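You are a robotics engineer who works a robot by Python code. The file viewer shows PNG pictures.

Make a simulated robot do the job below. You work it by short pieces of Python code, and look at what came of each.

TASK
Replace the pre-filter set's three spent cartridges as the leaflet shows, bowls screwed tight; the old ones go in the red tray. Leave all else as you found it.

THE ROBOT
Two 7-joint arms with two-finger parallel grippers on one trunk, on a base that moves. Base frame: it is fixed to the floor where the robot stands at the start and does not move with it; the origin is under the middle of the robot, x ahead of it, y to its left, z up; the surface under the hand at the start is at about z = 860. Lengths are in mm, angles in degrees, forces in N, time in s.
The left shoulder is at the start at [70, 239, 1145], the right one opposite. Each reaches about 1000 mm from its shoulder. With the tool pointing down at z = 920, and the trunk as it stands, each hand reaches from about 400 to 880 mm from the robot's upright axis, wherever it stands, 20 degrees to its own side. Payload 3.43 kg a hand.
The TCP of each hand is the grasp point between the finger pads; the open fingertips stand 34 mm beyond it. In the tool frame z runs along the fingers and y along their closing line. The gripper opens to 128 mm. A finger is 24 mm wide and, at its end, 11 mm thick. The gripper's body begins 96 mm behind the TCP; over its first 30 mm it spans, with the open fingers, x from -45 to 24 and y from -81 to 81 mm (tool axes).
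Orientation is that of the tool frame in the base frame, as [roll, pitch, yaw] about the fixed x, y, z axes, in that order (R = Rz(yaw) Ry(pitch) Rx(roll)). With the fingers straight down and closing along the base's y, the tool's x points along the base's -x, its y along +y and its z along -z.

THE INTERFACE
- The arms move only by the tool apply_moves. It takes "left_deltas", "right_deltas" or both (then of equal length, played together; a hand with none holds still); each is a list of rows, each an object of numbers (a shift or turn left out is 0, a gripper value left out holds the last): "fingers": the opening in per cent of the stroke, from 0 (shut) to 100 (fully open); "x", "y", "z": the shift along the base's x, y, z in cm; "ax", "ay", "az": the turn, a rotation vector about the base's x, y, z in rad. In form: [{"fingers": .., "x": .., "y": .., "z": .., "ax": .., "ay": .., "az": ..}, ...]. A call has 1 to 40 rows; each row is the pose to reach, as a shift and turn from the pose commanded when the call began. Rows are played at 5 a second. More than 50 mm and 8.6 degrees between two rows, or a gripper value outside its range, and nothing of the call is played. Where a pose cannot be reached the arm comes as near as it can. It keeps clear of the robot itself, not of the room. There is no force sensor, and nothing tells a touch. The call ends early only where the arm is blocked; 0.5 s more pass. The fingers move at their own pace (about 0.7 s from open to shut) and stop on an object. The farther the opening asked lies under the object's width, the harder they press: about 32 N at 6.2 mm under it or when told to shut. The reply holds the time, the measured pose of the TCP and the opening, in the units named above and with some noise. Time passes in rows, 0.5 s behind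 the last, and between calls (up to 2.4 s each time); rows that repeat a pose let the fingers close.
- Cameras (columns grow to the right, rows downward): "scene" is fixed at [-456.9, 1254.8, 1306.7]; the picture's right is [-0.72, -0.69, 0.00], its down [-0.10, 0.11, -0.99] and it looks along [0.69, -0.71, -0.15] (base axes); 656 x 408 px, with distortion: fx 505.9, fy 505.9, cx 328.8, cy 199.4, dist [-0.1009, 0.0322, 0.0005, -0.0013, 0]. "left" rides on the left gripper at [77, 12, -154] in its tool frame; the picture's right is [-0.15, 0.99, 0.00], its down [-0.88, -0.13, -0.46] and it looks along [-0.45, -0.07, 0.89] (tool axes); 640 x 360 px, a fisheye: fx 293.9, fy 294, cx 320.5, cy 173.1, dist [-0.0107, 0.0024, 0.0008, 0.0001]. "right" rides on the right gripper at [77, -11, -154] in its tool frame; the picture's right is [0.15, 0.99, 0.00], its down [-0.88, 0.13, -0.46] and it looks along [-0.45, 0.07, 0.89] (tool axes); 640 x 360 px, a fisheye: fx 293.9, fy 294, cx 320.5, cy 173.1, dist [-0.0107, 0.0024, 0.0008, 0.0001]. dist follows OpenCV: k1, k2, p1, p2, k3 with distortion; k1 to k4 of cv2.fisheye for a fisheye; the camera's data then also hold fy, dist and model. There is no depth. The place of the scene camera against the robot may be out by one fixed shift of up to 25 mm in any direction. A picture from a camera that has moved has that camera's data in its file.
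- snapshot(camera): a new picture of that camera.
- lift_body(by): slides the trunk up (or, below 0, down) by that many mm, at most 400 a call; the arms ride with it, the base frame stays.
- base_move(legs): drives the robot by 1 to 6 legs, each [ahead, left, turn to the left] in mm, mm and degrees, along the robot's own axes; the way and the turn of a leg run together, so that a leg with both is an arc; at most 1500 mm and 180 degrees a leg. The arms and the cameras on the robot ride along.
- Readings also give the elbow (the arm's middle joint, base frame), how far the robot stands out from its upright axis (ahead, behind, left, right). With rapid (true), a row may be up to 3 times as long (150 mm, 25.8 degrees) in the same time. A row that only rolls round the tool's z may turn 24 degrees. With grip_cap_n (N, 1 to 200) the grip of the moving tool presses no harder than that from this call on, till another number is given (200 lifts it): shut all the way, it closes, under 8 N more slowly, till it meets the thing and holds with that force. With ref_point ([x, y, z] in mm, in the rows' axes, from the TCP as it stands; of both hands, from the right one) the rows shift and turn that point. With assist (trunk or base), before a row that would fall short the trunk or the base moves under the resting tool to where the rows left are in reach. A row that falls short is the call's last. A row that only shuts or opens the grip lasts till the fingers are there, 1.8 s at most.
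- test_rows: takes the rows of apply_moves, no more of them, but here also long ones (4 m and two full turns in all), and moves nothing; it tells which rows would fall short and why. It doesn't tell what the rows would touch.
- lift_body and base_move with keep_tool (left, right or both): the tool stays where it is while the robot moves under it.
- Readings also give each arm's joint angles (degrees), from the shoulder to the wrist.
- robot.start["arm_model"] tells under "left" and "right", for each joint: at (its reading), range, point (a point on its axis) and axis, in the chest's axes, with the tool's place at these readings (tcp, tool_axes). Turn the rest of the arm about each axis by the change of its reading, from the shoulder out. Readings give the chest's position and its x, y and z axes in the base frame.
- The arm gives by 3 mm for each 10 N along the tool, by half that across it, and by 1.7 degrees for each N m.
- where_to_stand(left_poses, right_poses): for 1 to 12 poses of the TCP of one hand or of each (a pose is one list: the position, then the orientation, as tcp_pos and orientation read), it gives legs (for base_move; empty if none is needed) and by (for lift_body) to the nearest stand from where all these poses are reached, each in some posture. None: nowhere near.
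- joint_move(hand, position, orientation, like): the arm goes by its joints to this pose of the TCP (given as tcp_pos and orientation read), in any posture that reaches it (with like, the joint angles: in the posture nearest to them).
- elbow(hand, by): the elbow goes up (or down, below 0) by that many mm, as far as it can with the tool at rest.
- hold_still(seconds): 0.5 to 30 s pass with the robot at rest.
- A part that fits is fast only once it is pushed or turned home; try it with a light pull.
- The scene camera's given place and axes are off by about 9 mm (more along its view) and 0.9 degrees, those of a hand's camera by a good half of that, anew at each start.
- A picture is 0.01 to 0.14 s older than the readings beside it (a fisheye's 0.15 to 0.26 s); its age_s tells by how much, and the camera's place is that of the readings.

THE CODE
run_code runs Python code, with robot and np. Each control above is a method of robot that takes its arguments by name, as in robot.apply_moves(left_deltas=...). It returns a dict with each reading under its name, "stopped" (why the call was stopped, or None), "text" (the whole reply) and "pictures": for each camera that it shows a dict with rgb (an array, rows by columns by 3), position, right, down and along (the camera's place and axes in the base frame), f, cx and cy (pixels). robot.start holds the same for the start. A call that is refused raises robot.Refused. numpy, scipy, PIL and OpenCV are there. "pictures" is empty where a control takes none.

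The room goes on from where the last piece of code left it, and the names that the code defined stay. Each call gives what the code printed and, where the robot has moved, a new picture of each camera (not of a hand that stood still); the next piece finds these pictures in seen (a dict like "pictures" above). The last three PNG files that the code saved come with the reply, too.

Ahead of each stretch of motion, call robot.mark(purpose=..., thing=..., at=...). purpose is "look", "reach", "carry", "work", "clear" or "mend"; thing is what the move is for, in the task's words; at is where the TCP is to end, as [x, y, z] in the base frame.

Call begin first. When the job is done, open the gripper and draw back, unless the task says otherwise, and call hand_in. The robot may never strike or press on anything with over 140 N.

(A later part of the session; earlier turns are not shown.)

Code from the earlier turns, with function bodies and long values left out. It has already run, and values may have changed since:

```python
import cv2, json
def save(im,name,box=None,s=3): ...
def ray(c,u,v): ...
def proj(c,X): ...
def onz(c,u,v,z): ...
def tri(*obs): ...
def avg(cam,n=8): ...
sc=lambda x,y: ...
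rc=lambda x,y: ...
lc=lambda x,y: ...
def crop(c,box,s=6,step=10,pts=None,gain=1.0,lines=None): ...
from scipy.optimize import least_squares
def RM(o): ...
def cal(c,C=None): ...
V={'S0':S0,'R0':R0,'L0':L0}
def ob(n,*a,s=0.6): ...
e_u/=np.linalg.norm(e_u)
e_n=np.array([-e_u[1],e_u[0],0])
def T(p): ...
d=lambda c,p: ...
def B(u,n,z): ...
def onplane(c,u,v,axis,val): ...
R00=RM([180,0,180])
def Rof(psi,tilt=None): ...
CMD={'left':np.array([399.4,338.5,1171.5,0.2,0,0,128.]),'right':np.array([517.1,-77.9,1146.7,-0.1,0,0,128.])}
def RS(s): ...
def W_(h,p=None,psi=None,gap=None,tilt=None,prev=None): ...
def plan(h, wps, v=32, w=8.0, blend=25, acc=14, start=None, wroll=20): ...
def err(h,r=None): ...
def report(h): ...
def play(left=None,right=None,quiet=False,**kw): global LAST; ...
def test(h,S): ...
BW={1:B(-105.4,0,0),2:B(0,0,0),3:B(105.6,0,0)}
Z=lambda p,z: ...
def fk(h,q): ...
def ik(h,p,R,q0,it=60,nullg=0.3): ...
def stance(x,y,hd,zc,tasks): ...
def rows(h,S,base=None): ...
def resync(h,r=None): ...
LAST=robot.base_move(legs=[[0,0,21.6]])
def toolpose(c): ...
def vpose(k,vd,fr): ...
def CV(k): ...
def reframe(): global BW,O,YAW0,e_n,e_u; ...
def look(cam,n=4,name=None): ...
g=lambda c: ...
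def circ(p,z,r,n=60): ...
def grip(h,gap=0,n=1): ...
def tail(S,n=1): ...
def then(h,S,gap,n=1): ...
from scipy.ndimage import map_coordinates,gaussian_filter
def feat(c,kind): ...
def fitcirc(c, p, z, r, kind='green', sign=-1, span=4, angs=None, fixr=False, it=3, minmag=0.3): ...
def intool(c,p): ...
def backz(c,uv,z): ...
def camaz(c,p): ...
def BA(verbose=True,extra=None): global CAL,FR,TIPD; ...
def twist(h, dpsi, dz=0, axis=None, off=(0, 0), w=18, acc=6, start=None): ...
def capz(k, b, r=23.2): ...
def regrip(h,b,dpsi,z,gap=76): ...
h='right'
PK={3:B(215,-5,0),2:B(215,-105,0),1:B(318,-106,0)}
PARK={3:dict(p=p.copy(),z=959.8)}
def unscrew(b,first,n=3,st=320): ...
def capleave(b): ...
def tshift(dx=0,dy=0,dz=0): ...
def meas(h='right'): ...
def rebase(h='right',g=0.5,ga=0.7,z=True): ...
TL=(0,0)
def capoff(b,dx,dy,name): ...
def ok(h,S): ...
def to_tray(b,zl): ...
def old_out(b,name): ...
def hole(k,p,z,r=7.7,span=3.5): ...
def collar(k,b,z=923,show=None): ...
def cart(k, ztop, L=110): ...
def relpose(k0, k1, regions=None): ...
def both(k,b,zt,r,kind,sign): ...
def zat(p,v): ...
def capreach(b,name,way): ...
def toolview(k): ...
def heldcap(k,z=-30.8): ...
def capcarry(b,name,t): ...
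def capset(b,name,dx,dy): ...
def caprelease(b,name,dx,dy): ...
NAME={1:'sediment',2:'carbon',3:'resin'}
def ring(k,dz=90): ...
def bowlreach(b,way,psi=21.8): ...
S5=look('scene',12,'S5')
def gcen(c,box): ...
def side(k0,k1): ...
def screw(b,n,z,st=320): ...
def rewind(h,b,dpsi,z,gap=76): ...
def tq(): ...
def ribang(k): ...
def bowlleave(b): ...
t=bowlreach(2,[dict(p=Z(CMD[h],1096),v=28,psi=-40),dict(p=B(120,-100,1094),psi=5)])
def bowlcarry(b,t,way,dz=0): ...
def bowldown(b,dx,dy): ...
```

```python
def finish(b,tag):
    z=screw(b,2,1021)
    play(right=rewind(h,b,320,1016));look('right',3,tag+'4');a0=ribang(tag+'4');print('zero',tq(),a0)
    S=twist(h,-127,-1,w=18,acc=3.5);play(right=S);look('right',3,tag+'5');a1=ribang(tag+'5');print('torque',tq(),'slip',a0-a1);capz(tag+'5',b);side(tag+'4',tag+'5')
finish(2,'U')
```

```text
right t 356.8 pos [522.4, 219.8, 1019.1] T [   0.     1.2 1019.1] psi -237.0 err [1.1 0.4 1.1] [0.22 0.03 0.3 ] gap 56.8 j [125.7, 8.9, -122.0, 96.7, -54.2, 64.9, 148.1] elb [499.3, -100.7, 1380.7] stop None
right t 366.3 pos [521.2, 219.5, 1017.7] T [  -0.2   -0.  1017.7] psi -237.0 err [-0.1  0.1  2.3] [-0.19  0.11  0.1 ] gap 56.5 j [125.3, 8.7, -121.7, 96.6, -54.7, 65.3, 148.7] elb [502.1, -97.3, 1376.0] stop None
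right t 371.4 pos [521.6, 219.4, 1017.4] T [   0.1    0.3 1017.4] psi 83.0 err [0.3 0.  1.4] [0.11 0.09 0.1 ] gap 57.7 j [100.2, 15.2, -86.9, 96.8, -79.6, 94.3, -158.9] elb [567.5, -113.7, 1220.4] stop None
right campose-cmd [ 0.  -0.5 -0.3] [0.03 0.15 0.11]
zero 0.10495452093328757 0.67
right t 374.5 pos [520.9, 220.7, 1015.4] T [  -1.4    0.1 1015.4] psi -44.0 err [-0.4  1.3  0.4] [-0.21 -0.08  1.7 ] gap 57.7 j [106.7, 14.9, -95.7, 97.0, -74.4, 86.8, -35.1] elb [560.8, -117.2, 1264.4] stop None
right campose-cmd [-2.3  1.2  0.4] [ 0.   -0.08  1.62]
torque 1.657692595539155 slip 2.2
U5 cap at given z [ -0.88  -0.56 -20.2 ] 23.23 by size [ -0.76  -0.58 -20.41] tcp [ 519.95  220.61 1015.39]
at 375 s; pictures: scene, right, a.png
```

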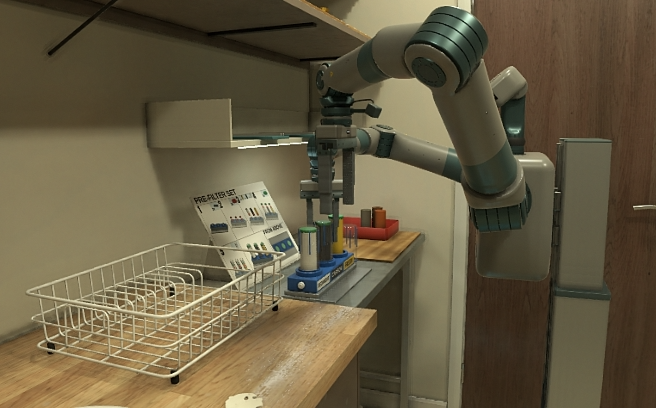

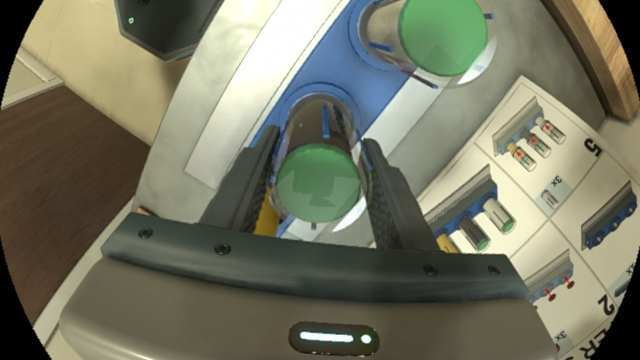

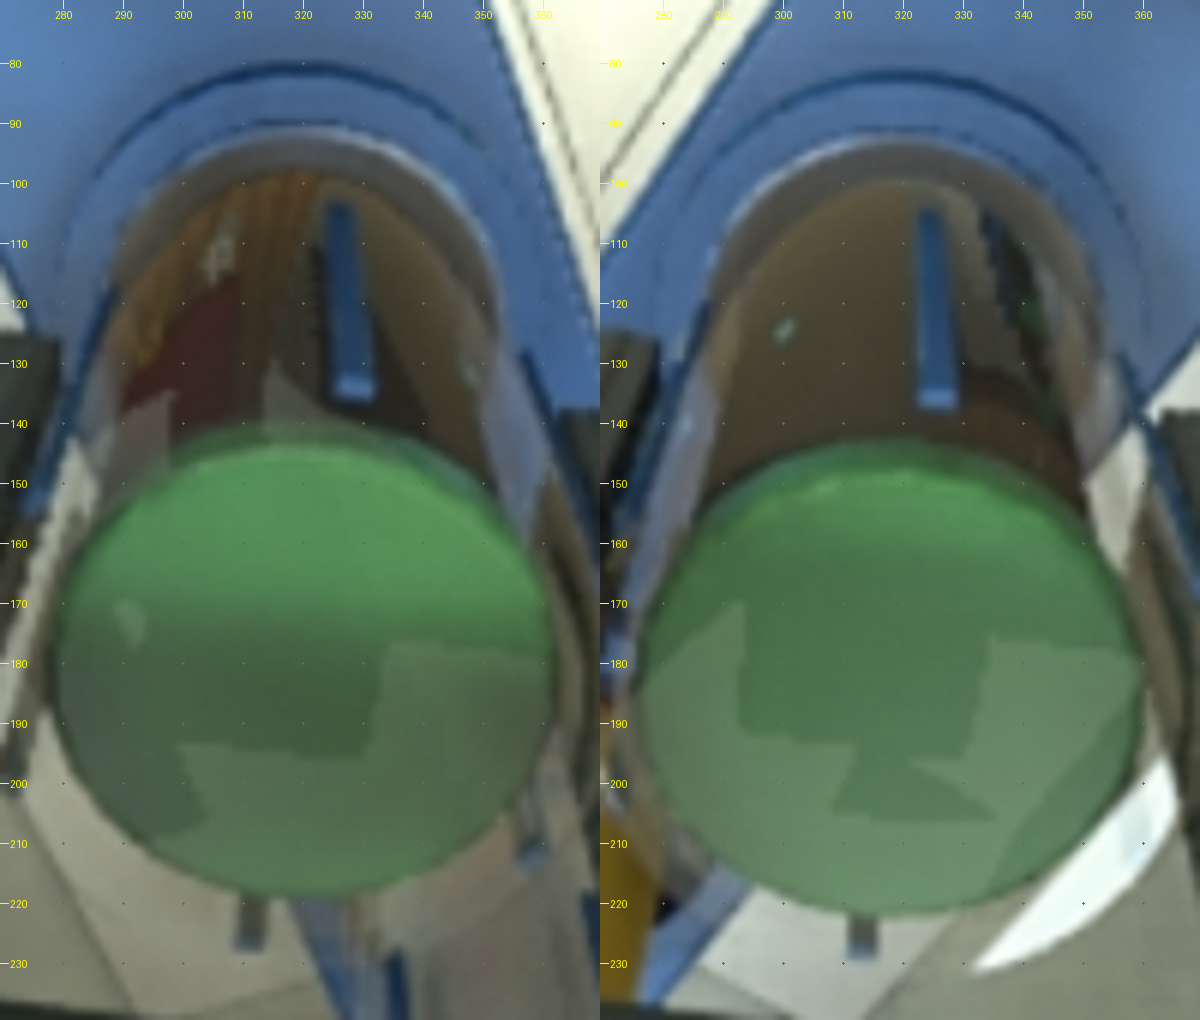

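```python
bowlleave(2)
PARK[3]['p']=PARK[3]['p']-1.0*e_u;PARK[3]['z']=958.8
t=bowlreach(3,[dict(p=Z(CMD[h],1096),v=28,psi=-30),dict(p=B(150,-3,1094),psi=10)])
```

```text
t: 378.7
left_tcp_pos: [244.9, 460.8, 1170.6]
left_orientation: [-179.9, 0.0, -158.1]
left_finger_gap: 127.9
left_joint angles: [-8.4, 129.8, 31.4, 123.3, 133.1, -83.0, 45.0]
left_elbow: [-77.5, 567.2, 1424.2]
right_tcp_pos: [601.6, 25.3, 1064.6]
right_orientation: [173.5, 2.1, -159.7]
right_finger_gap: 79.2
right_joint angles: [103.7, 44.2, -84.3, 107.7, -75.2, 94.3, -113.1]
right_elbow: [551.9, -331.8, 1228.8]
right joints allow a turn about the tool's z of: [310.0, -60.0]
trunk travel left (down, up): [-628.0, 312.0]
robot x, y, heading: [-1.2, -0.5, 22.0]
stands out: [612.0, 299.0, 646.0, 587.0]
chest position: [1.7, 1.9, 1146.0]
chest axes: [[0.928, 0.3725, -0.0024], [-0.3726, 0.928, -0.0006], [0.0021, 0.0014, 1.0]]
stopped in row 13 (right hand): the arm was blocked; the commanded pose is now the measured one
Traceback (most recent call last):
  File "code94", line 4, in <module>
    t=bowlreach(3,[dict(p=Z(CMD[h],1096),v=28,psi=-30),dict(p=B(150,-3,1094),psi=10)])
  File "code82", line 10, in bowlreach
    assert ok(h,S);play(right=tail(S));k='Ry%d'%b;look('right',4,k);t=ring(k)
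                   ~~~~^^^^^^^^^^^^^^^
  File "code9", line 69, in play
    print(r['text']);raise RuntimeError('stopped: '+str(r['stopped']))
                     ^^^^^^^^^^^^^^^^^^^^^^^^^^^^^^^^^^^^^^^^^^^^^^^^^
RuntimeError: stopped: stopped in row 13 (right hand): the arm was blocked; the commanded pose is now the measured one
at 379 s; pictures: scene, right
```

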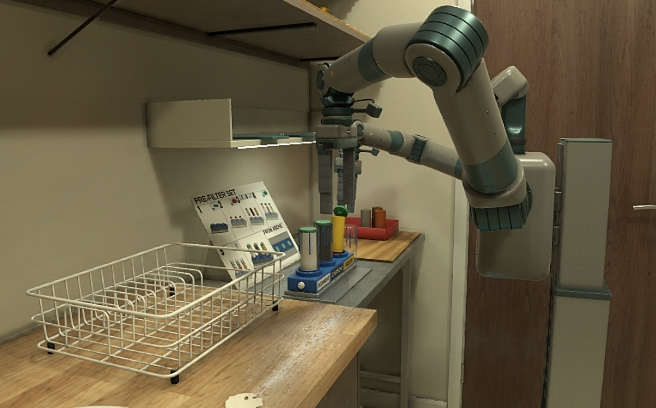

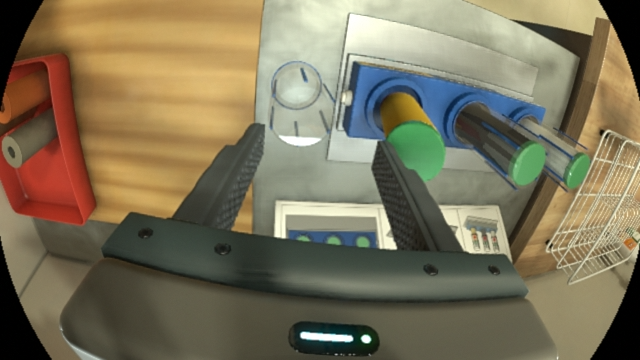

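```python
resync(h);CMD[h][6]=78
Sx=look('scene',8,'Sx');Rx=look('right',6,'M1');Lx=look('left',4,'ML')
print(Sx['age_s'],Rx['age_s'],CMD[h])
crop(Sx,(285,160,425,300),8,gain=1.2).save('a.png');crop(Rx,(0,0,640,360),2,step=50).save('b.png');crop(Lx,(0,70,340,290),4,step=20).save('c.png')
```

```text
right campose-cmd [-1.   1.1 -0.7] [-0.7  -0.08  0.19]
left campose-cmd [ 1.5 -1.2 -0.6] [ 0.03 -0.05  0.16]
0.073 0.206 [ 601.6    25.3  1064.6    20.3     6.82    0.29   78.  ]
at 380 s; pictures: a.png, b.png, c.png
```

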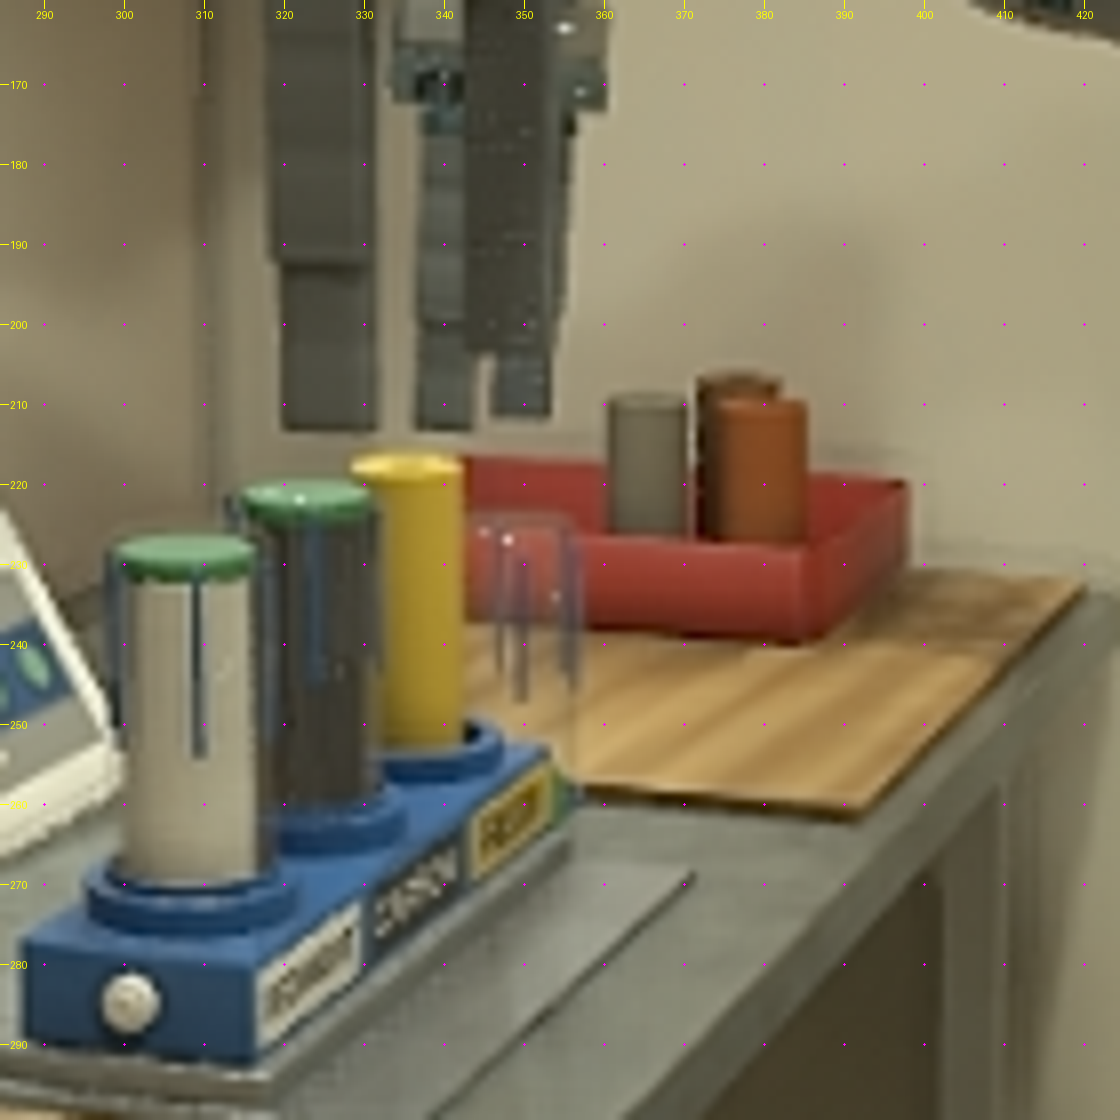

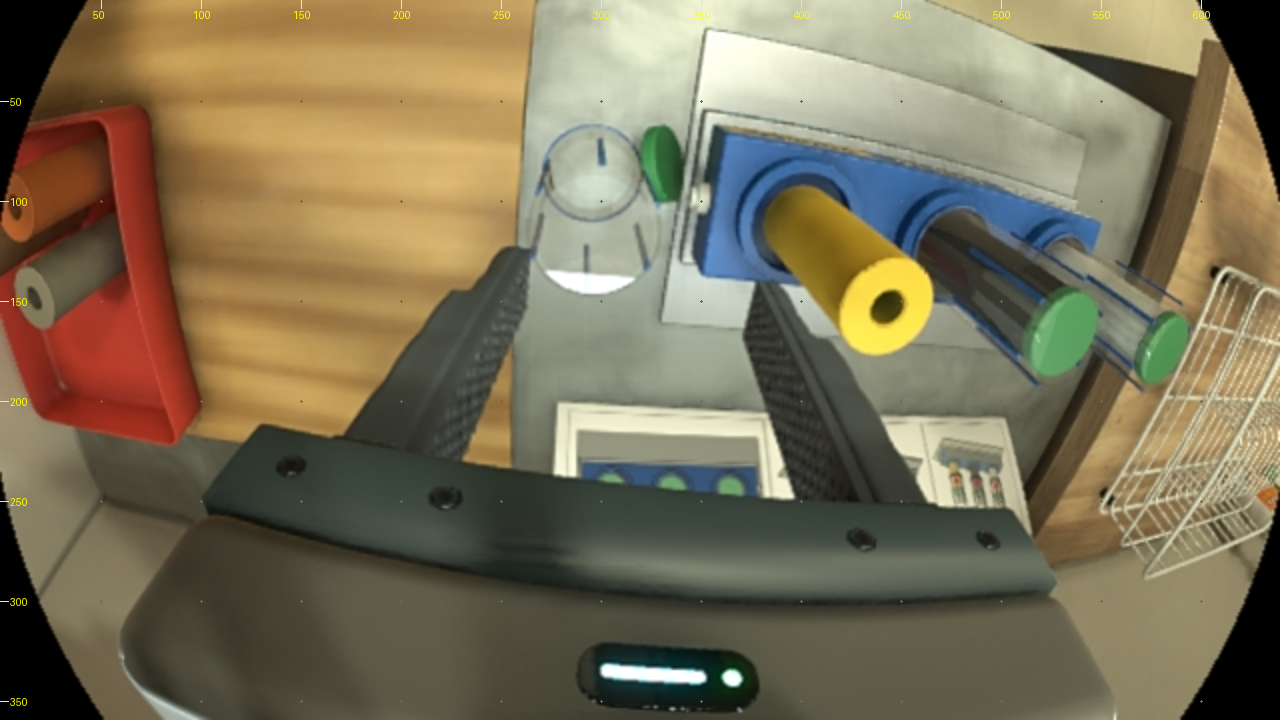

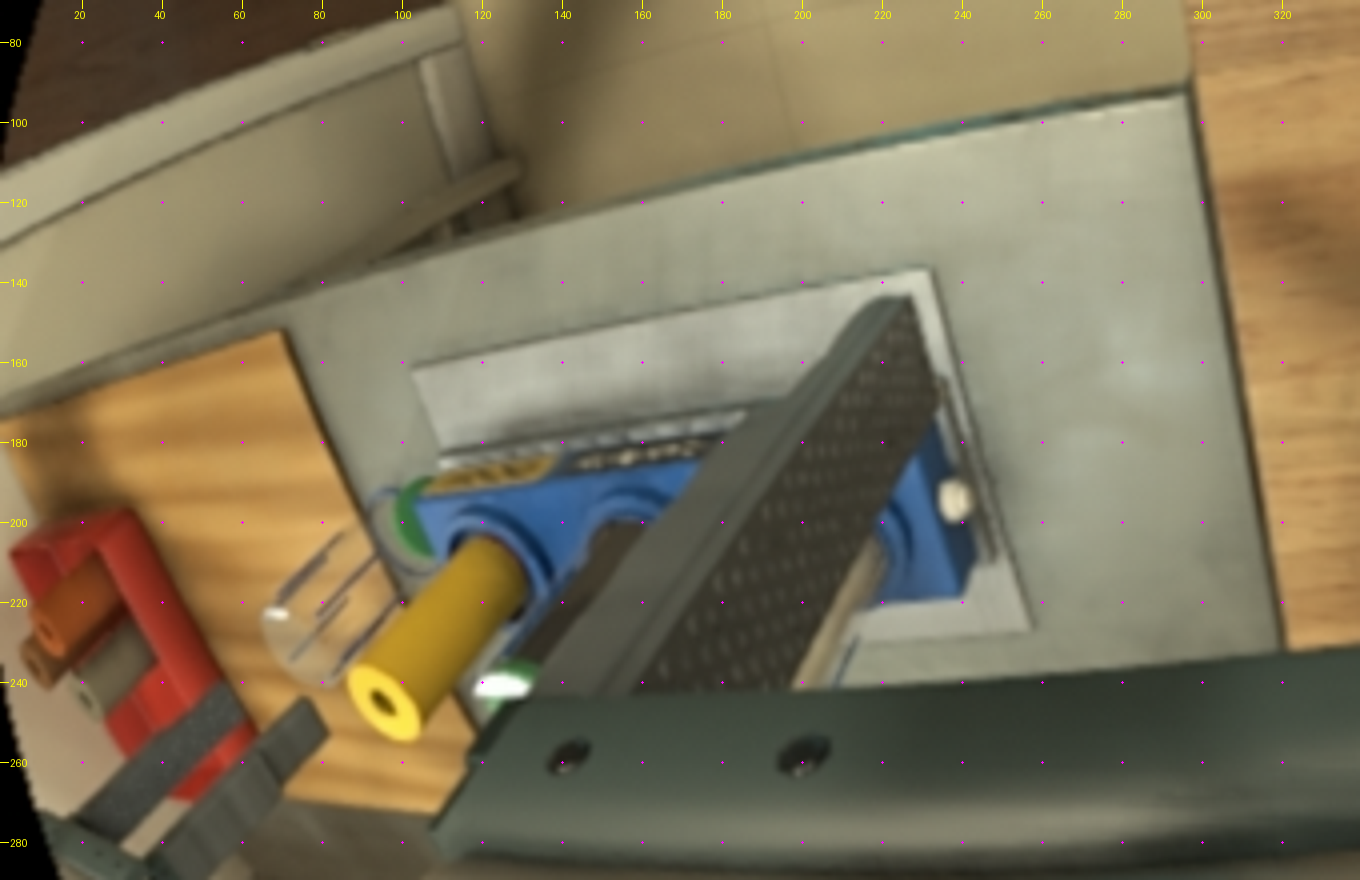

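```python
Rx=look('right',14,'M1');Sx=look('scene',14,'Sx');Lx=look('left',10,'ML')
crop(Rx,(285,45,375,135),13,gain=1.4).save('a.png');crop(Sx,(340,240,372,272),24,gain=1.4).save('b.png');crop(Lx,(80,178,125,223),18,gain=1.3).save('c.png')
c=CV('M1');print(T(c['tcp']),[ (z,T(onz(c,330.5,81,z))) for z in(860,875,890)])
```

```text
right campose-cmd [-1.   1.1 -0.7] [-0.7  -0.08  0.19]
left campose-cmd [ 1.5 -1.2 -0.6] [ 0.03 -0.05  0.16]
[ 209.3    2.4 1064.2] [(860, array([176.9, -11. , 860. ])), (875, array([179.4, -14. , 875. ])), (890, array([181.8, -17. , 890. ]))]
at 380 s; pictures: a.png, b.png, c.png
```

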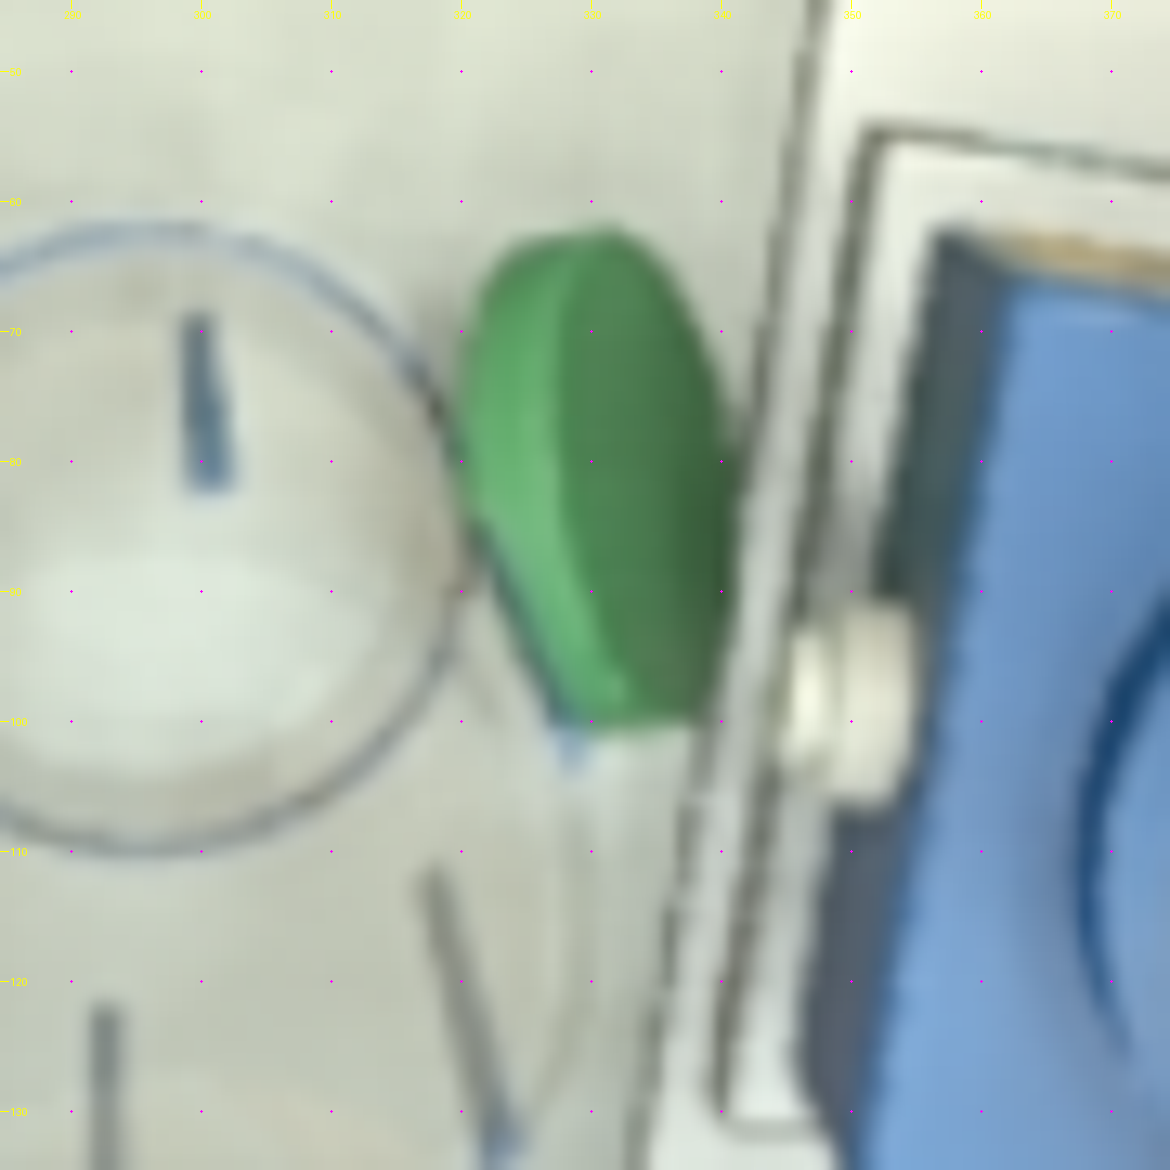

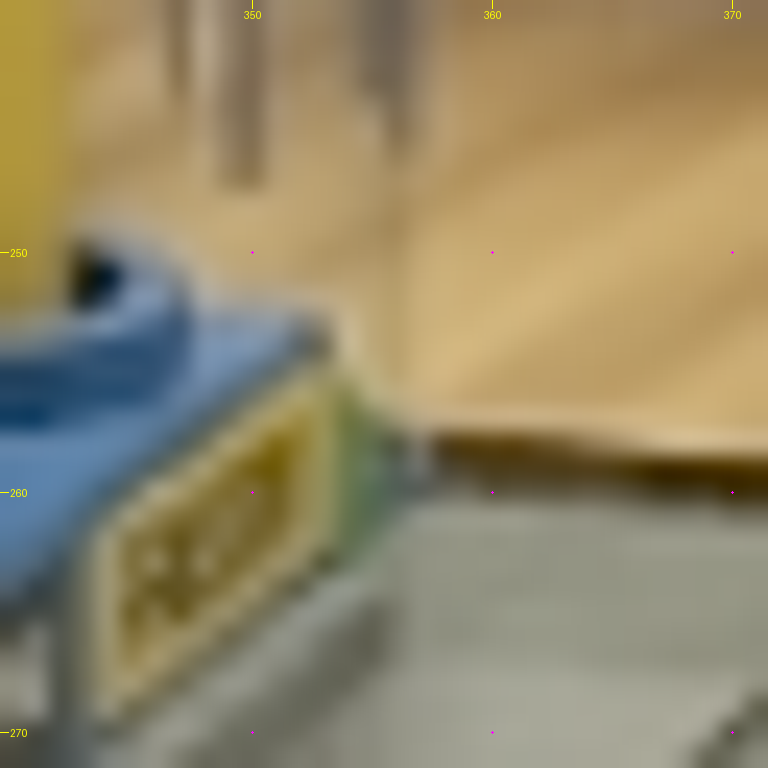

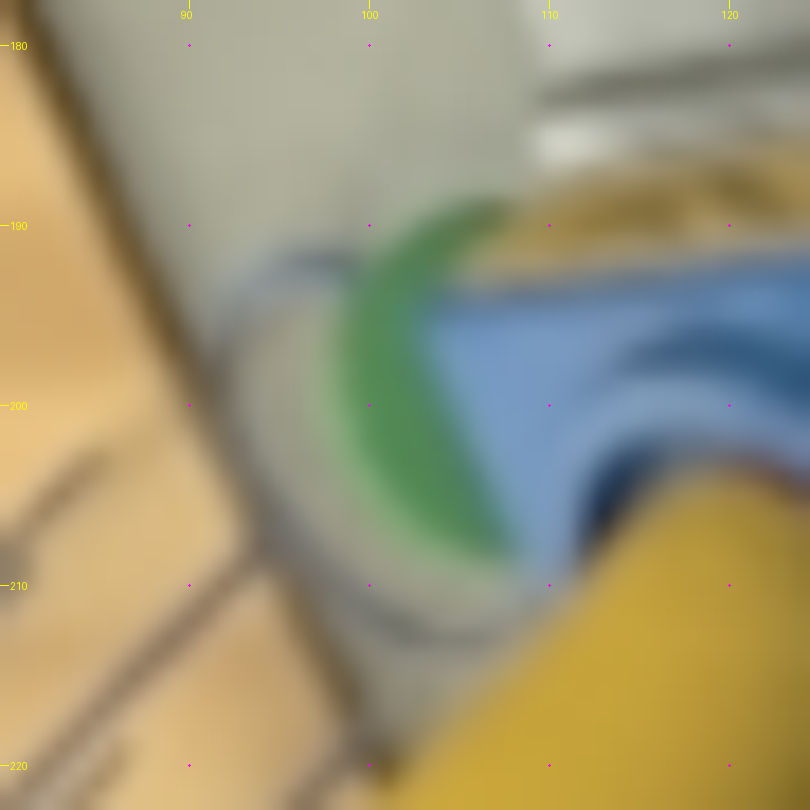

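```python
c=CV('M1');q,r,e,E=fitcirc(c,PARK[3]['p'],869.8,30.7,'gray',sign=1,span=4);print('bowl',T(q),r,e)
print('yellow top',T(fitcirc(c,BW[3],1027.8,7.7,'gray',sign=1,span=4)[0]),'set shift px',cv2.phaseCorrelate(g(S5)[272:304,280:372],g(Sx)[272:304,280:372]))
tc,Rc_=toolpose(V['M1']);print(tc,CMD[h])
robot.mark(purpose='mend',thing='bowl of the resin stage, which the fallen green cap leans on',at=B(216.9,-3.4,960).tolist())
q=B(216.9,-3.4,0)
S=plan(h,[dict(p=Z(q,1050),psi=21.8,tilt=TL,gap=78,v=10),dict(p=Z(q,990),v=20)],v=20,blend=6,w=3.5,acc=8)
assert ok(h,S);play(right=tail(S));look('right',5,'M2');t=ring('M2',120.2)
crop(V['M2'],(255,50,395,200),7,gain=1.2).save('a.png')
```

```text
bowl [219.2  -2.  869.8] 30.886903822965728 0.19617888151879903
yellow top [ 104.7    0.1 1027.8] set shift px ((0.02433072962486449, 0.007079494470984216), 0.9513435737850765)
[ 600.58   26.37 1063.88] [ 601.6    25.3  1064.6    20.3     6.82    0.29   78.  ]
right t 381.8 pos [599.1, 17.2, 991.4] T [216.6  -2.7 991.4] psi 21.8 err [0.6 0.5 1.4] [-0.72 -0.07  0.1 ] gap 78.4 j [98.7, 42.3, -88.8, 110.1, -81.7, 95.0, -111.7] elb [561.0, -315.4, 1199.4] stop None
right campose-cmd [-0.5  1.5 -0.5] [-0.65  0.03 -0.14]
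M2 ring in tool [ -0.79  -4.05 120.2 ] 30.67 0.1
at 382 s; pictures: scene, right, a.png
```

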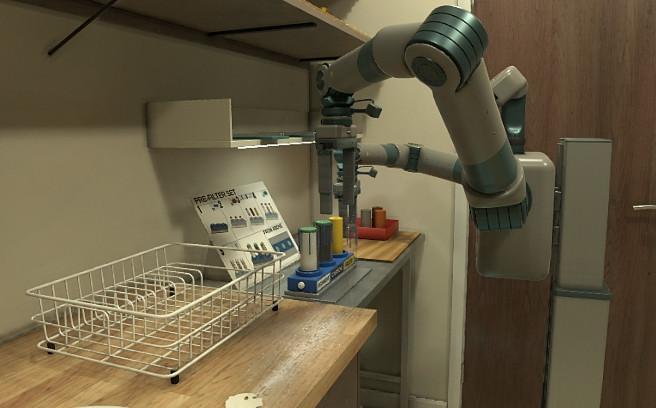

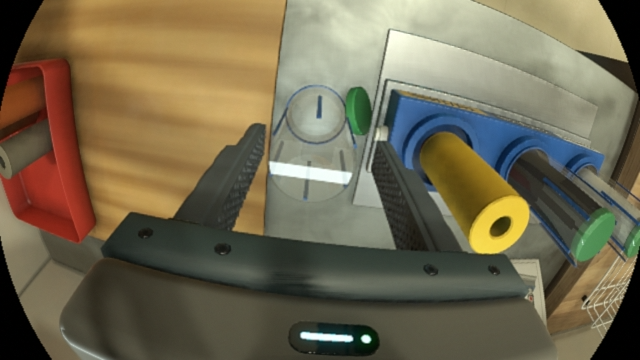

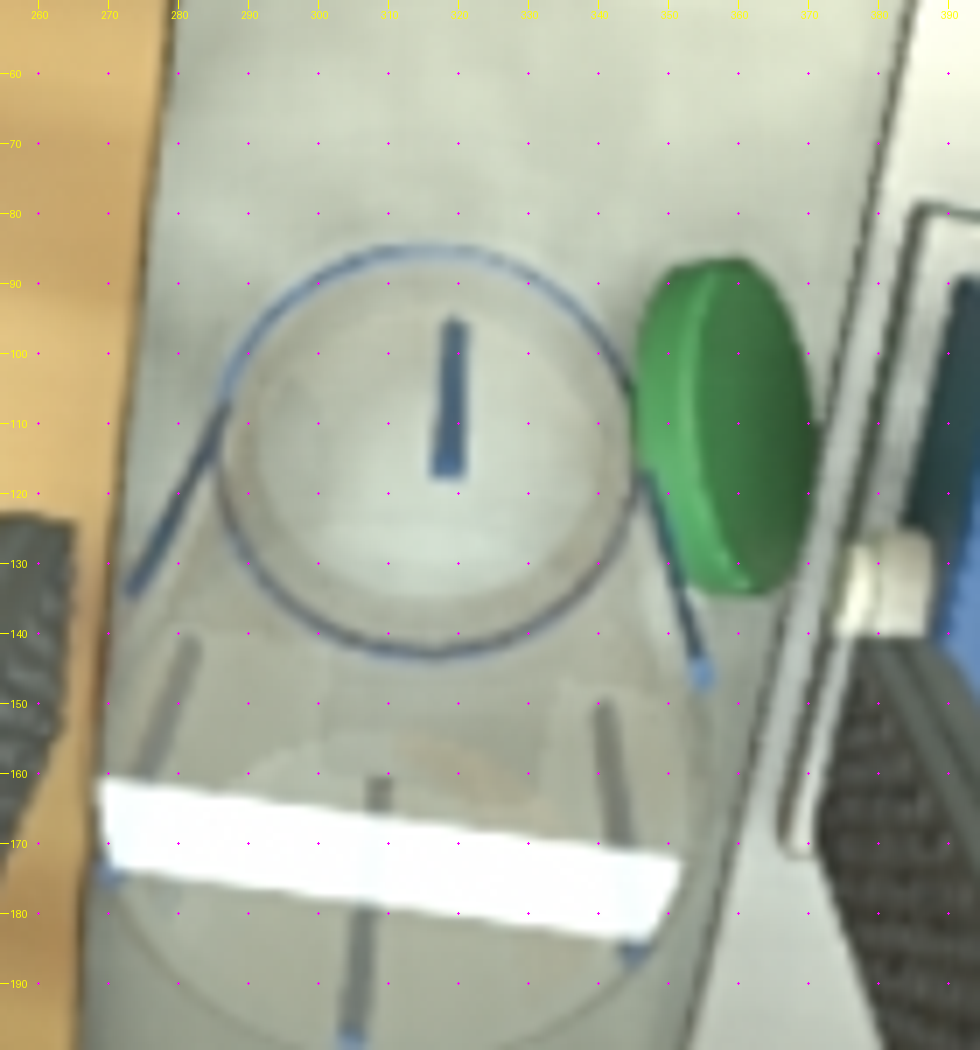

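```python
rebase(g=0.6,ga=0.9)
q=B(219.4,-2,0)
play(right=tail(plan(h,[dict(p=Z(q,980),tilt=TL),dict(p=Z(q,959.8))],v=14,blend=4,acc=7)));look('right',4,'M3');t=ring('M3')
assert np.abs(t[:2]).max()<3
p=tshift(t[0],t[1]+.3)
play(right=np.array([W_(h,p,gap=72),W_(h,p,gap=0)]));assert 54<LAST['right_finger_gap']<60
PK[3]=B(335,-10,0)
S=plan(h,[dict(p=p+3*e_u+[0,0,4],v=4),dict(p=p+12*e_u+[0,0,14],v=4),dict(p=p+34*e_u+[0,0,17],v=4),dict(p=Z(PK[3],984),v=28),dict(p=Z(PK[3],967.5),v=8)],v=28,blend=6,acc=7)
assert ok(h,S);play(right=tail(S));look('right',8,'M4');t=ring('M4')
crop(V['M4'],(410,70,540,200),8,gain=1.2).save('a.png')
```

```text
rebase [0.01 1.   0.47] [-0.68 -0.02 -0.02]
right t 383.2 pos [601.9, 14.2, 961.3] T [220.4  -1.2 961.3] psi 21.8 err [ 1.1 -0.7  1.5] [-0. -0.  0.] gap 78.4 j [96.5, 43.4, -90.6, 111.0, -84.4, 91.9, -112.3] elb [561.0, -322.9, 1184.5] stop None
right campose-cmd [-0.4 -1.3  0.2] [ 0.    0.05 -0.01]
M3 ring in tool [ 1.16 -0.74 90.  ] 30.51 0.11
right t 384.5 pos [600.5, 14.7, 961.4] T [219.4  -2.3 961.4] psi 21.8 err [0.6 0.7 1.6] [-0.04  0.09  0.  ] gap 57.6 j [96.5, 43.4, -90.6, 111.1, -84.3, 92.0, -112.1] elb [561.0, -322.9, 1184.5] stop None
right t 388.6 pos [636.0, -94.4, 971.3] T [333.9  -9.8 971.3] psi 21.8 err [-0.2  1.1  3.8] [-0.26 -0.43  0.1 ] gap 57.6 j [97.3, 56.7, -89.9, 111.2, -84.6, 94.4, -125.2] elb [523.2, -415.1, 1180.8] stop None
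right campose-cmd [-1.6  0.9  2.1] [-0.37 -0.36 -0.1 ]
M4 ring in tool [-0.18 -0.26 90.  ] 30.47 0.1
at 389 s; pictures: scene, right, a.png
```

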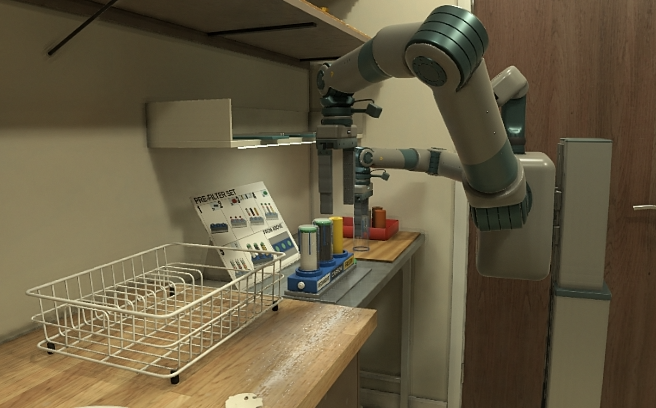

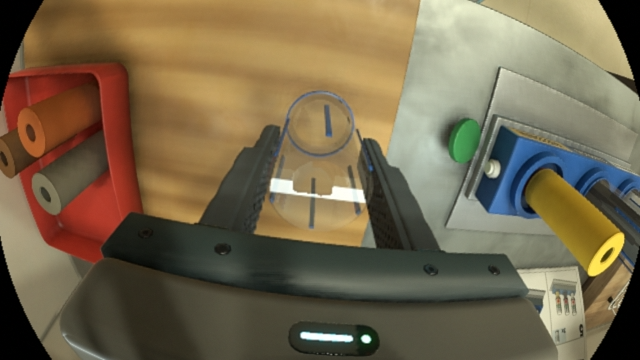

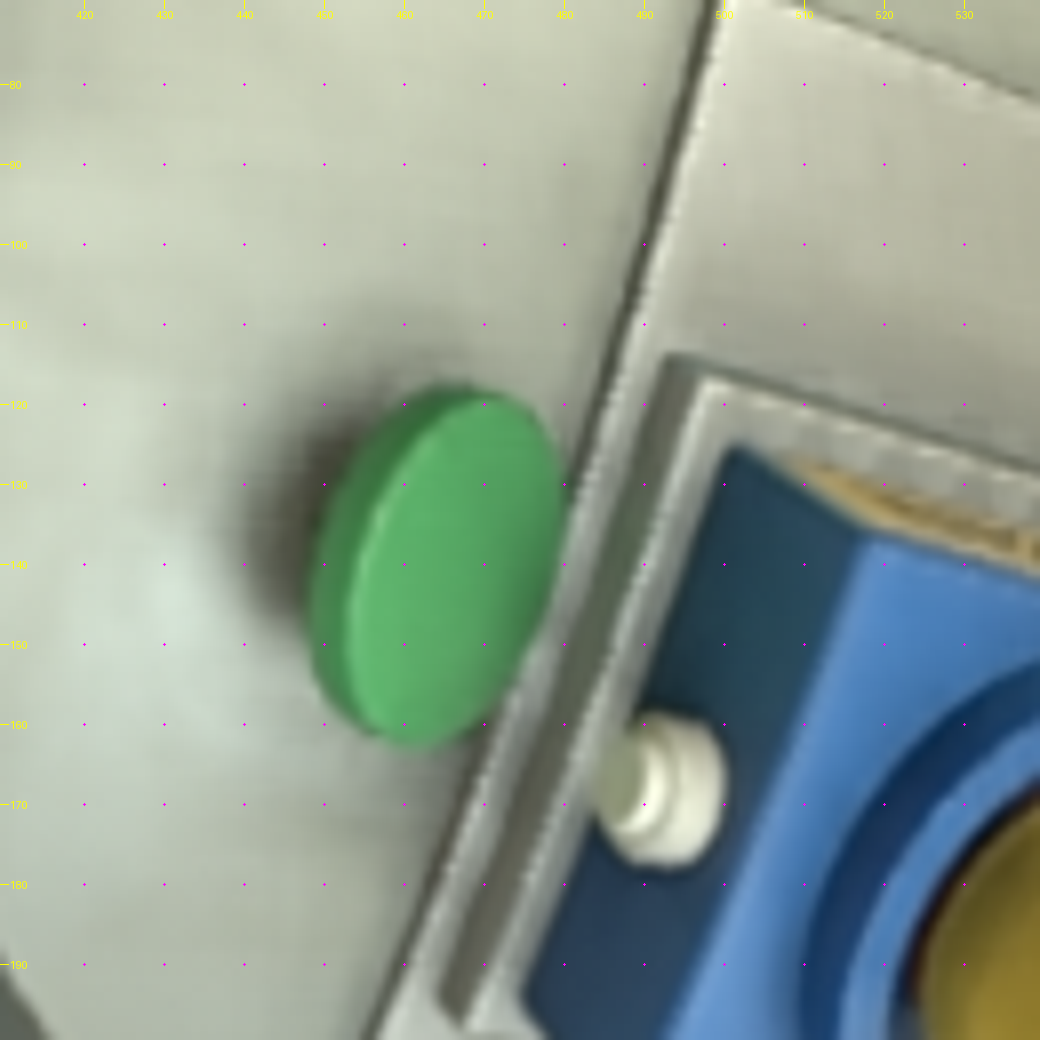

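```python
def disc(cen,nrm,off=0,r=23.1,n=240):
    a=np.cross(nrm,[0.01,1,0.02]);a/=np.linalg.norm(a);b=np.cross(nrm,a);t=np.linspace(0,2*np.pi,n)
    return cen-off*nrm+r*(np.outer(np.cos(t),a)+np.outer(np.sin(t),b))
def nvec(a,b): v=np.array([a,b,1.]);return v/np.linalg.norm(v)
def outline(c,box,thr=None):
    F=gaussian_filter(feat(c,'green'),.5)[box[1]:box[3],box[0]:box[2]];s=6;U=cv2.resize(F,None,fx=s,fy=s,interpolation=cv2.INTER_CUBIC)
    thr=thr or 0.5*np.percentile(U[U>10],35)+1;cs,_=cv2.findContours((U>thr).astype(np.uint8),cv2.RETR_EXTERNAL,cv2.CHAIN_APPROX_NONE)
    q=max(cs,key=cv2.contourArea)[::12,0];return (q+.5)/s-.5+box[:2]
def sil(c,x,th):
    n=nvec(x[3],x[4]);P_=np.concatenate([proj(c,disc(x[:3],n)),proj(c,disc(x[:3],n,th))]);return cv2.convexHull((P_*100).astype(np.float32))[:,0].astype(float)/100
def pdist(poly,pts):
    a=poly;b=np.roll(poly,-1,0);d=b-a;t=np.clip(((pts[:,None]-a)*d).sum(2)/np.maximum((d*d).sum(1),1e-12),0,1);D=pts[:,None]-(a+t[...,None]*d);L=np.linalg.norm(D,axis=2);i=L.argmin(1)
    return L.min(1)*np.sign(np.cross(d[i],D[np.arange(len(pts)),i]))
def fitcap(obs,x0,th=7,tops=(),prior=None):
    def f(x):
        r=[pdist(sil(c,x,th),pts) for c,pts in obs]+[pdist(proj(c,disc(x[:3],nvec(x[3],x[4])))[:-1],pts) for c,pts in tops]
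        if prior: r.append(prior(x))
        return np.concatenate(r)
    s=least_squares(f,x0,loss='soft_l1',f_scale=.3,diff_step=None,x_scale=[1,1,1,.05,.05],jac=lambda x:np.stack([(f(x+d)-f(x-d))/(2*d.max()) for d in np.diag([.1,.1,.1,.005,.005])],1));n=nvec(*s.x[3:])
    print('centre',s.x[:3],T(s.x[:3]),'normal (u,n,z)',np.array([n@e_u,n@e_n,n[2]]),'tilt',np.degrees(np.arccos(n[2])).round(1),'res',np.abs(s.fun).mean().round(2));return s.x
c=CV('M4');ol=outline(V['M4'],(440,108,490,172))
tp=np.array([(480,392),(520,402),(550,440),(563,500),(555,580),(530,650),(490,712),(450,742),(410,748),(375,730),(353,680),(350,620),(365,550),(395,480),(435,420)])/8-.5+[410,70]
x0=np.array([*B(185,-15,873),*(-.55*e_u[:2])])
for th in(6,7,8): xc=fitcap([(c,ol)],x0,th,tops=[(c,tp)])
xc=fitcap([(c,ol)],x0,7,tops=[(c,tp)]);n_=nvec(*xc[3:])
print('lowest rim z',disc(xc[:3],n_,7)[:,2].min(),'lowest plug z',disc(xc[:3],n_,16,7)[:,2].min())
crop(V['M4'],(435,105,495,175),12,pts=np.concatenate([proj(c,disc(xc[:3],n_,0,n=30)),proj(c,disc(xc[:3],n_,7,n=30))])).save('a.png')
```

```text
centre [574.94  39.51 875.3 ] [186.9 -16.8 875.3] normal (u,n,z) [-0.41 -0.13  0.9 ] tilt 25.6 res 0.3
centre [574.86  40.46 874.53] [186.  -16.6 874.5] normal (u,n,z) [-0.43 -0.12  0.89] tilt 26.6 res 0.26
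centre [574.89  41.91 872.97] [184.7 -16.  873. ] normal (u,n,z) [-0.44 -0.12  0.89] tilt 27.1 res 0.28
centre [574.86  40.46 874.53] [186.  -16.6 874.5] normal (u,n,z) [-0.43 -0.12  0.89] tilt 26.6 res 0.26
lowest rim z 857.9314034807642 lowest plug z 857.0838734694601
at 389 s; pictures: a.png
```

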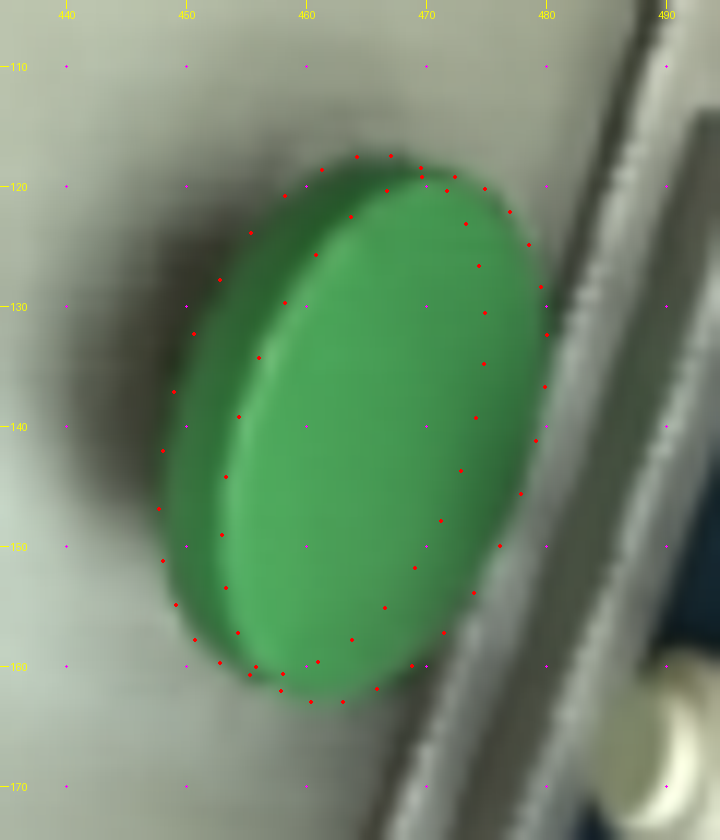

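```python
print('knob tip',T(tri((CV('M4'),486.5,168),(CV('M2'),374.5,134),(CV('M1'),345,98))[0]))
c=CV('M4');q,r,e,E=fitcirc(c,c['tcp'],c['tcp'][2]-90,30.7,'gray',sign=1,span=3);PARK[3]=dict(p=q,z=970.3);print(T(q),c['tcp'])
cm=xc[:3]-3.5*n_;up=-np.array([n_[0],n_[1],0]);up/=np.linalg.norm(up);PSC=np.degrees(np.arctan2(up[1],up[0]));print(PSC,T(cm))
gp=cm+2.5*up
robot.mark(purpose='mend',thing='fallen green cap',at=Z(gp,903.5).tolist())
play(right=np.array([W_(h,Z(CMD[h],969.5),gap=76)]),quiet=True)
S=plan(h,[dict(p=Z(CMD[h],1062),v=28,psi=10),dict(p=Z(gp+12*up,1062),psi=PSC,gap=64),dict(p=Z(gp,1010),v=24),dict(p=Z(gp,935),v=22)],v=30,blend=15,w=8.3)
for s in S: print(T(s[:3]),round(s[3]),end=' | ')
assert ok(h,S);play(right=tail(S));look('right',8,'M5');c=CV('M5')
crop(V['M5'],(255,70,385,190),8,gain=1.2,pts=proj(c,disc(xc[:3],n_,0,n=30))).save('a.png')
```

```text
knob tip [163.7   0.9 891.9]
[334.7  -9.9 880.4] [635.33 -94.5  970.44]
-52.114365060391414 [187.5 -16.1 871.4]
[335.  -10.  976.2] 21 | [335.  -10.  996.5] 18 | [ 335.   -10.  1023.9] 15 | [ 334.6  -10.  1051.4] 11 | [ 320.3  -10.2 1062. ] 3 | [ 302.8  -10.5 1062. ] -5 | [ 285.3  -10.8 1062. ] -13 | [ 267.8  -11.1 1062. ] -21 | [ 250.3  -11.3 1062. ] -29 | [ 232.8  -11.6 1062. ] -38 | [ 215.3  -11.9 1062. ] -46 | [ 198.8  -12.9 1049.7] -52 | [ 193.6  -14.4 1026.8] -52 | [ 190.2  -15.3 1004.2] -52 | [189.9 -15.4 982.5] -52 | [189.9 -15.4 960.9] -52 | [189.9 -15.4 941.7] -52 | [189.9 -15.4 935. ] -52 | right t 393.6 pos [577.8, 37.8, 936.4] T [189.6 -14.8 936.4] psi -52.1 err [0.4 0.5 1.4] [-0.4   0.19  0.21] gap 63.3 j [98.4, 40.0, -96.9, 113.2, -84.6, 86.4, -33.6] elb [569.3, -300.7, 1196.2] stop None
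right campose-cmd [-2.6  1.  -0.9] [-0.3   0.21  0.12]
at 394 s; pictures: scene, right, a.png
```

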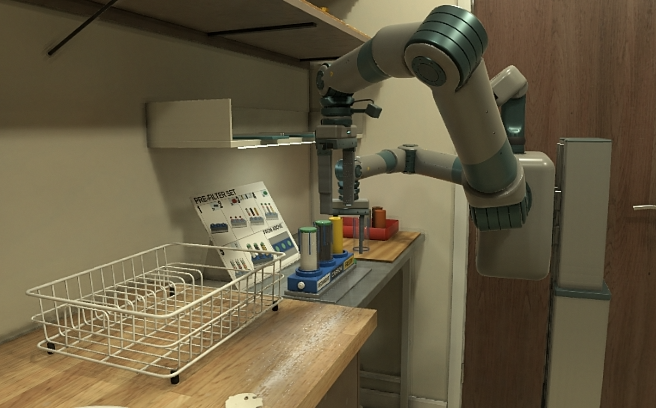

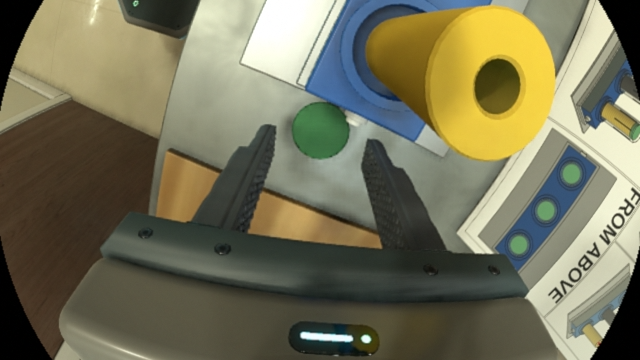

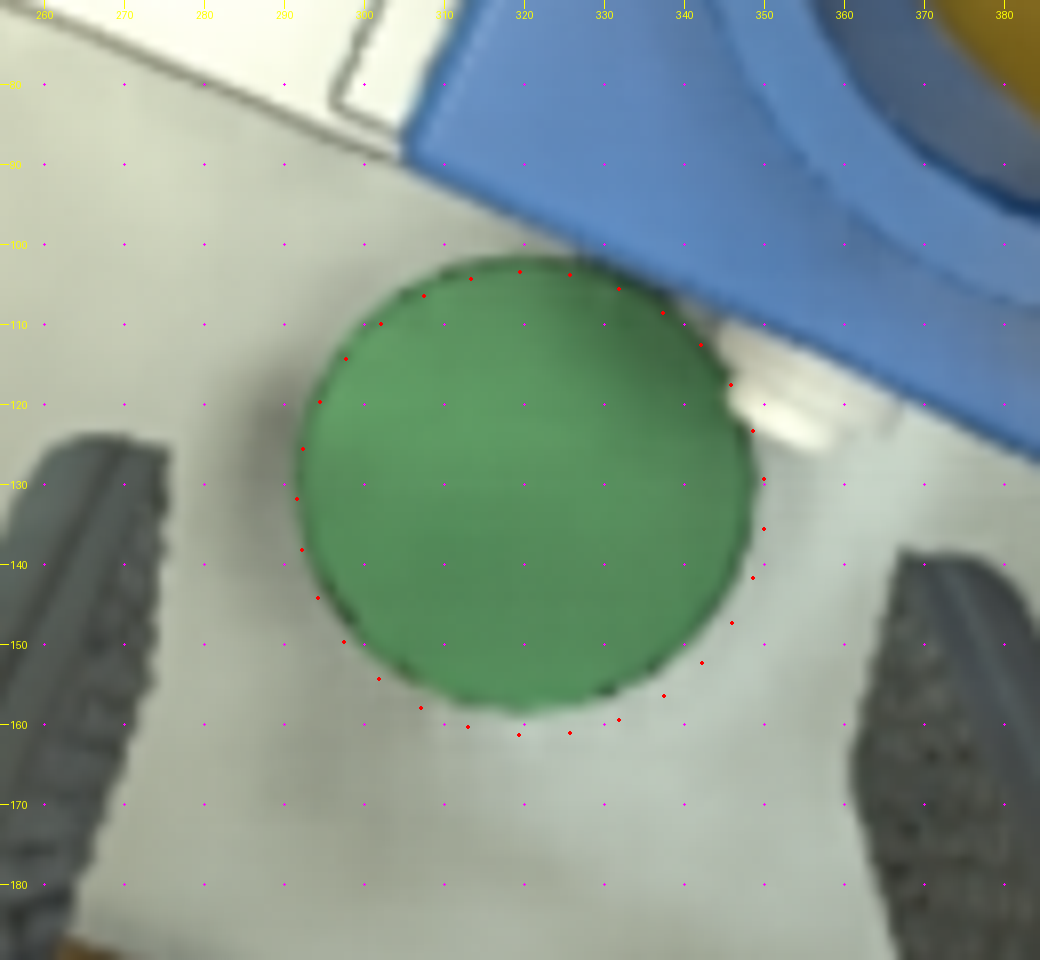

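```python
c5=CV('M5');c4=CV('M4');ol5=outline(V['M5'],(284,94,358,166));ol5=ol5[~((ol5[:,0]>326)&(ol5[:,1]<124))]
xc=fitcap([(c4,ol),(c5,ol5)],xc,7,tops=[(c4,tp)]);n_=nvec(*xc[3:]);print('lowest rim z',disc(xc[:3],n_,7)[:,2].min(),'lowest plug z',disc(xc[:3],n_,16,7)[:,2].min())
cm=xc[:3]-3.5*n_;print('mid in tool',intool(c5,cm),'normal in tool',c5['R'].T@n_,'camera',T(c5['position']),'yellow top in tool',intool(c5,Z(BW[3],1028)))
crop(V['M5'],(284,94,358,166),10,gain=1.2,pts=np.concatenate([proj(c5,disc(xc[:3],n_,0,n=30))])).save('a.png')
```

```text
centre [573.88  41.28 872.29] [184.9 -17.2 872.3] normal (u,n,z) [-0.42 -0.13  0.9 ] tilt 26.0 res 0.59
lowest rim z 855.8622061743326 lowest plug z 854.8453686811637
mid in tool [ 2.64  0.57 66.08] normal in tool [ 0.44 -0.01 -0.9 ] camera [ 115.7  -47.5 1092.8] yellow top in tool [ 75.55  38.38 -93.22]
at 394 s; pictures: a.png
```

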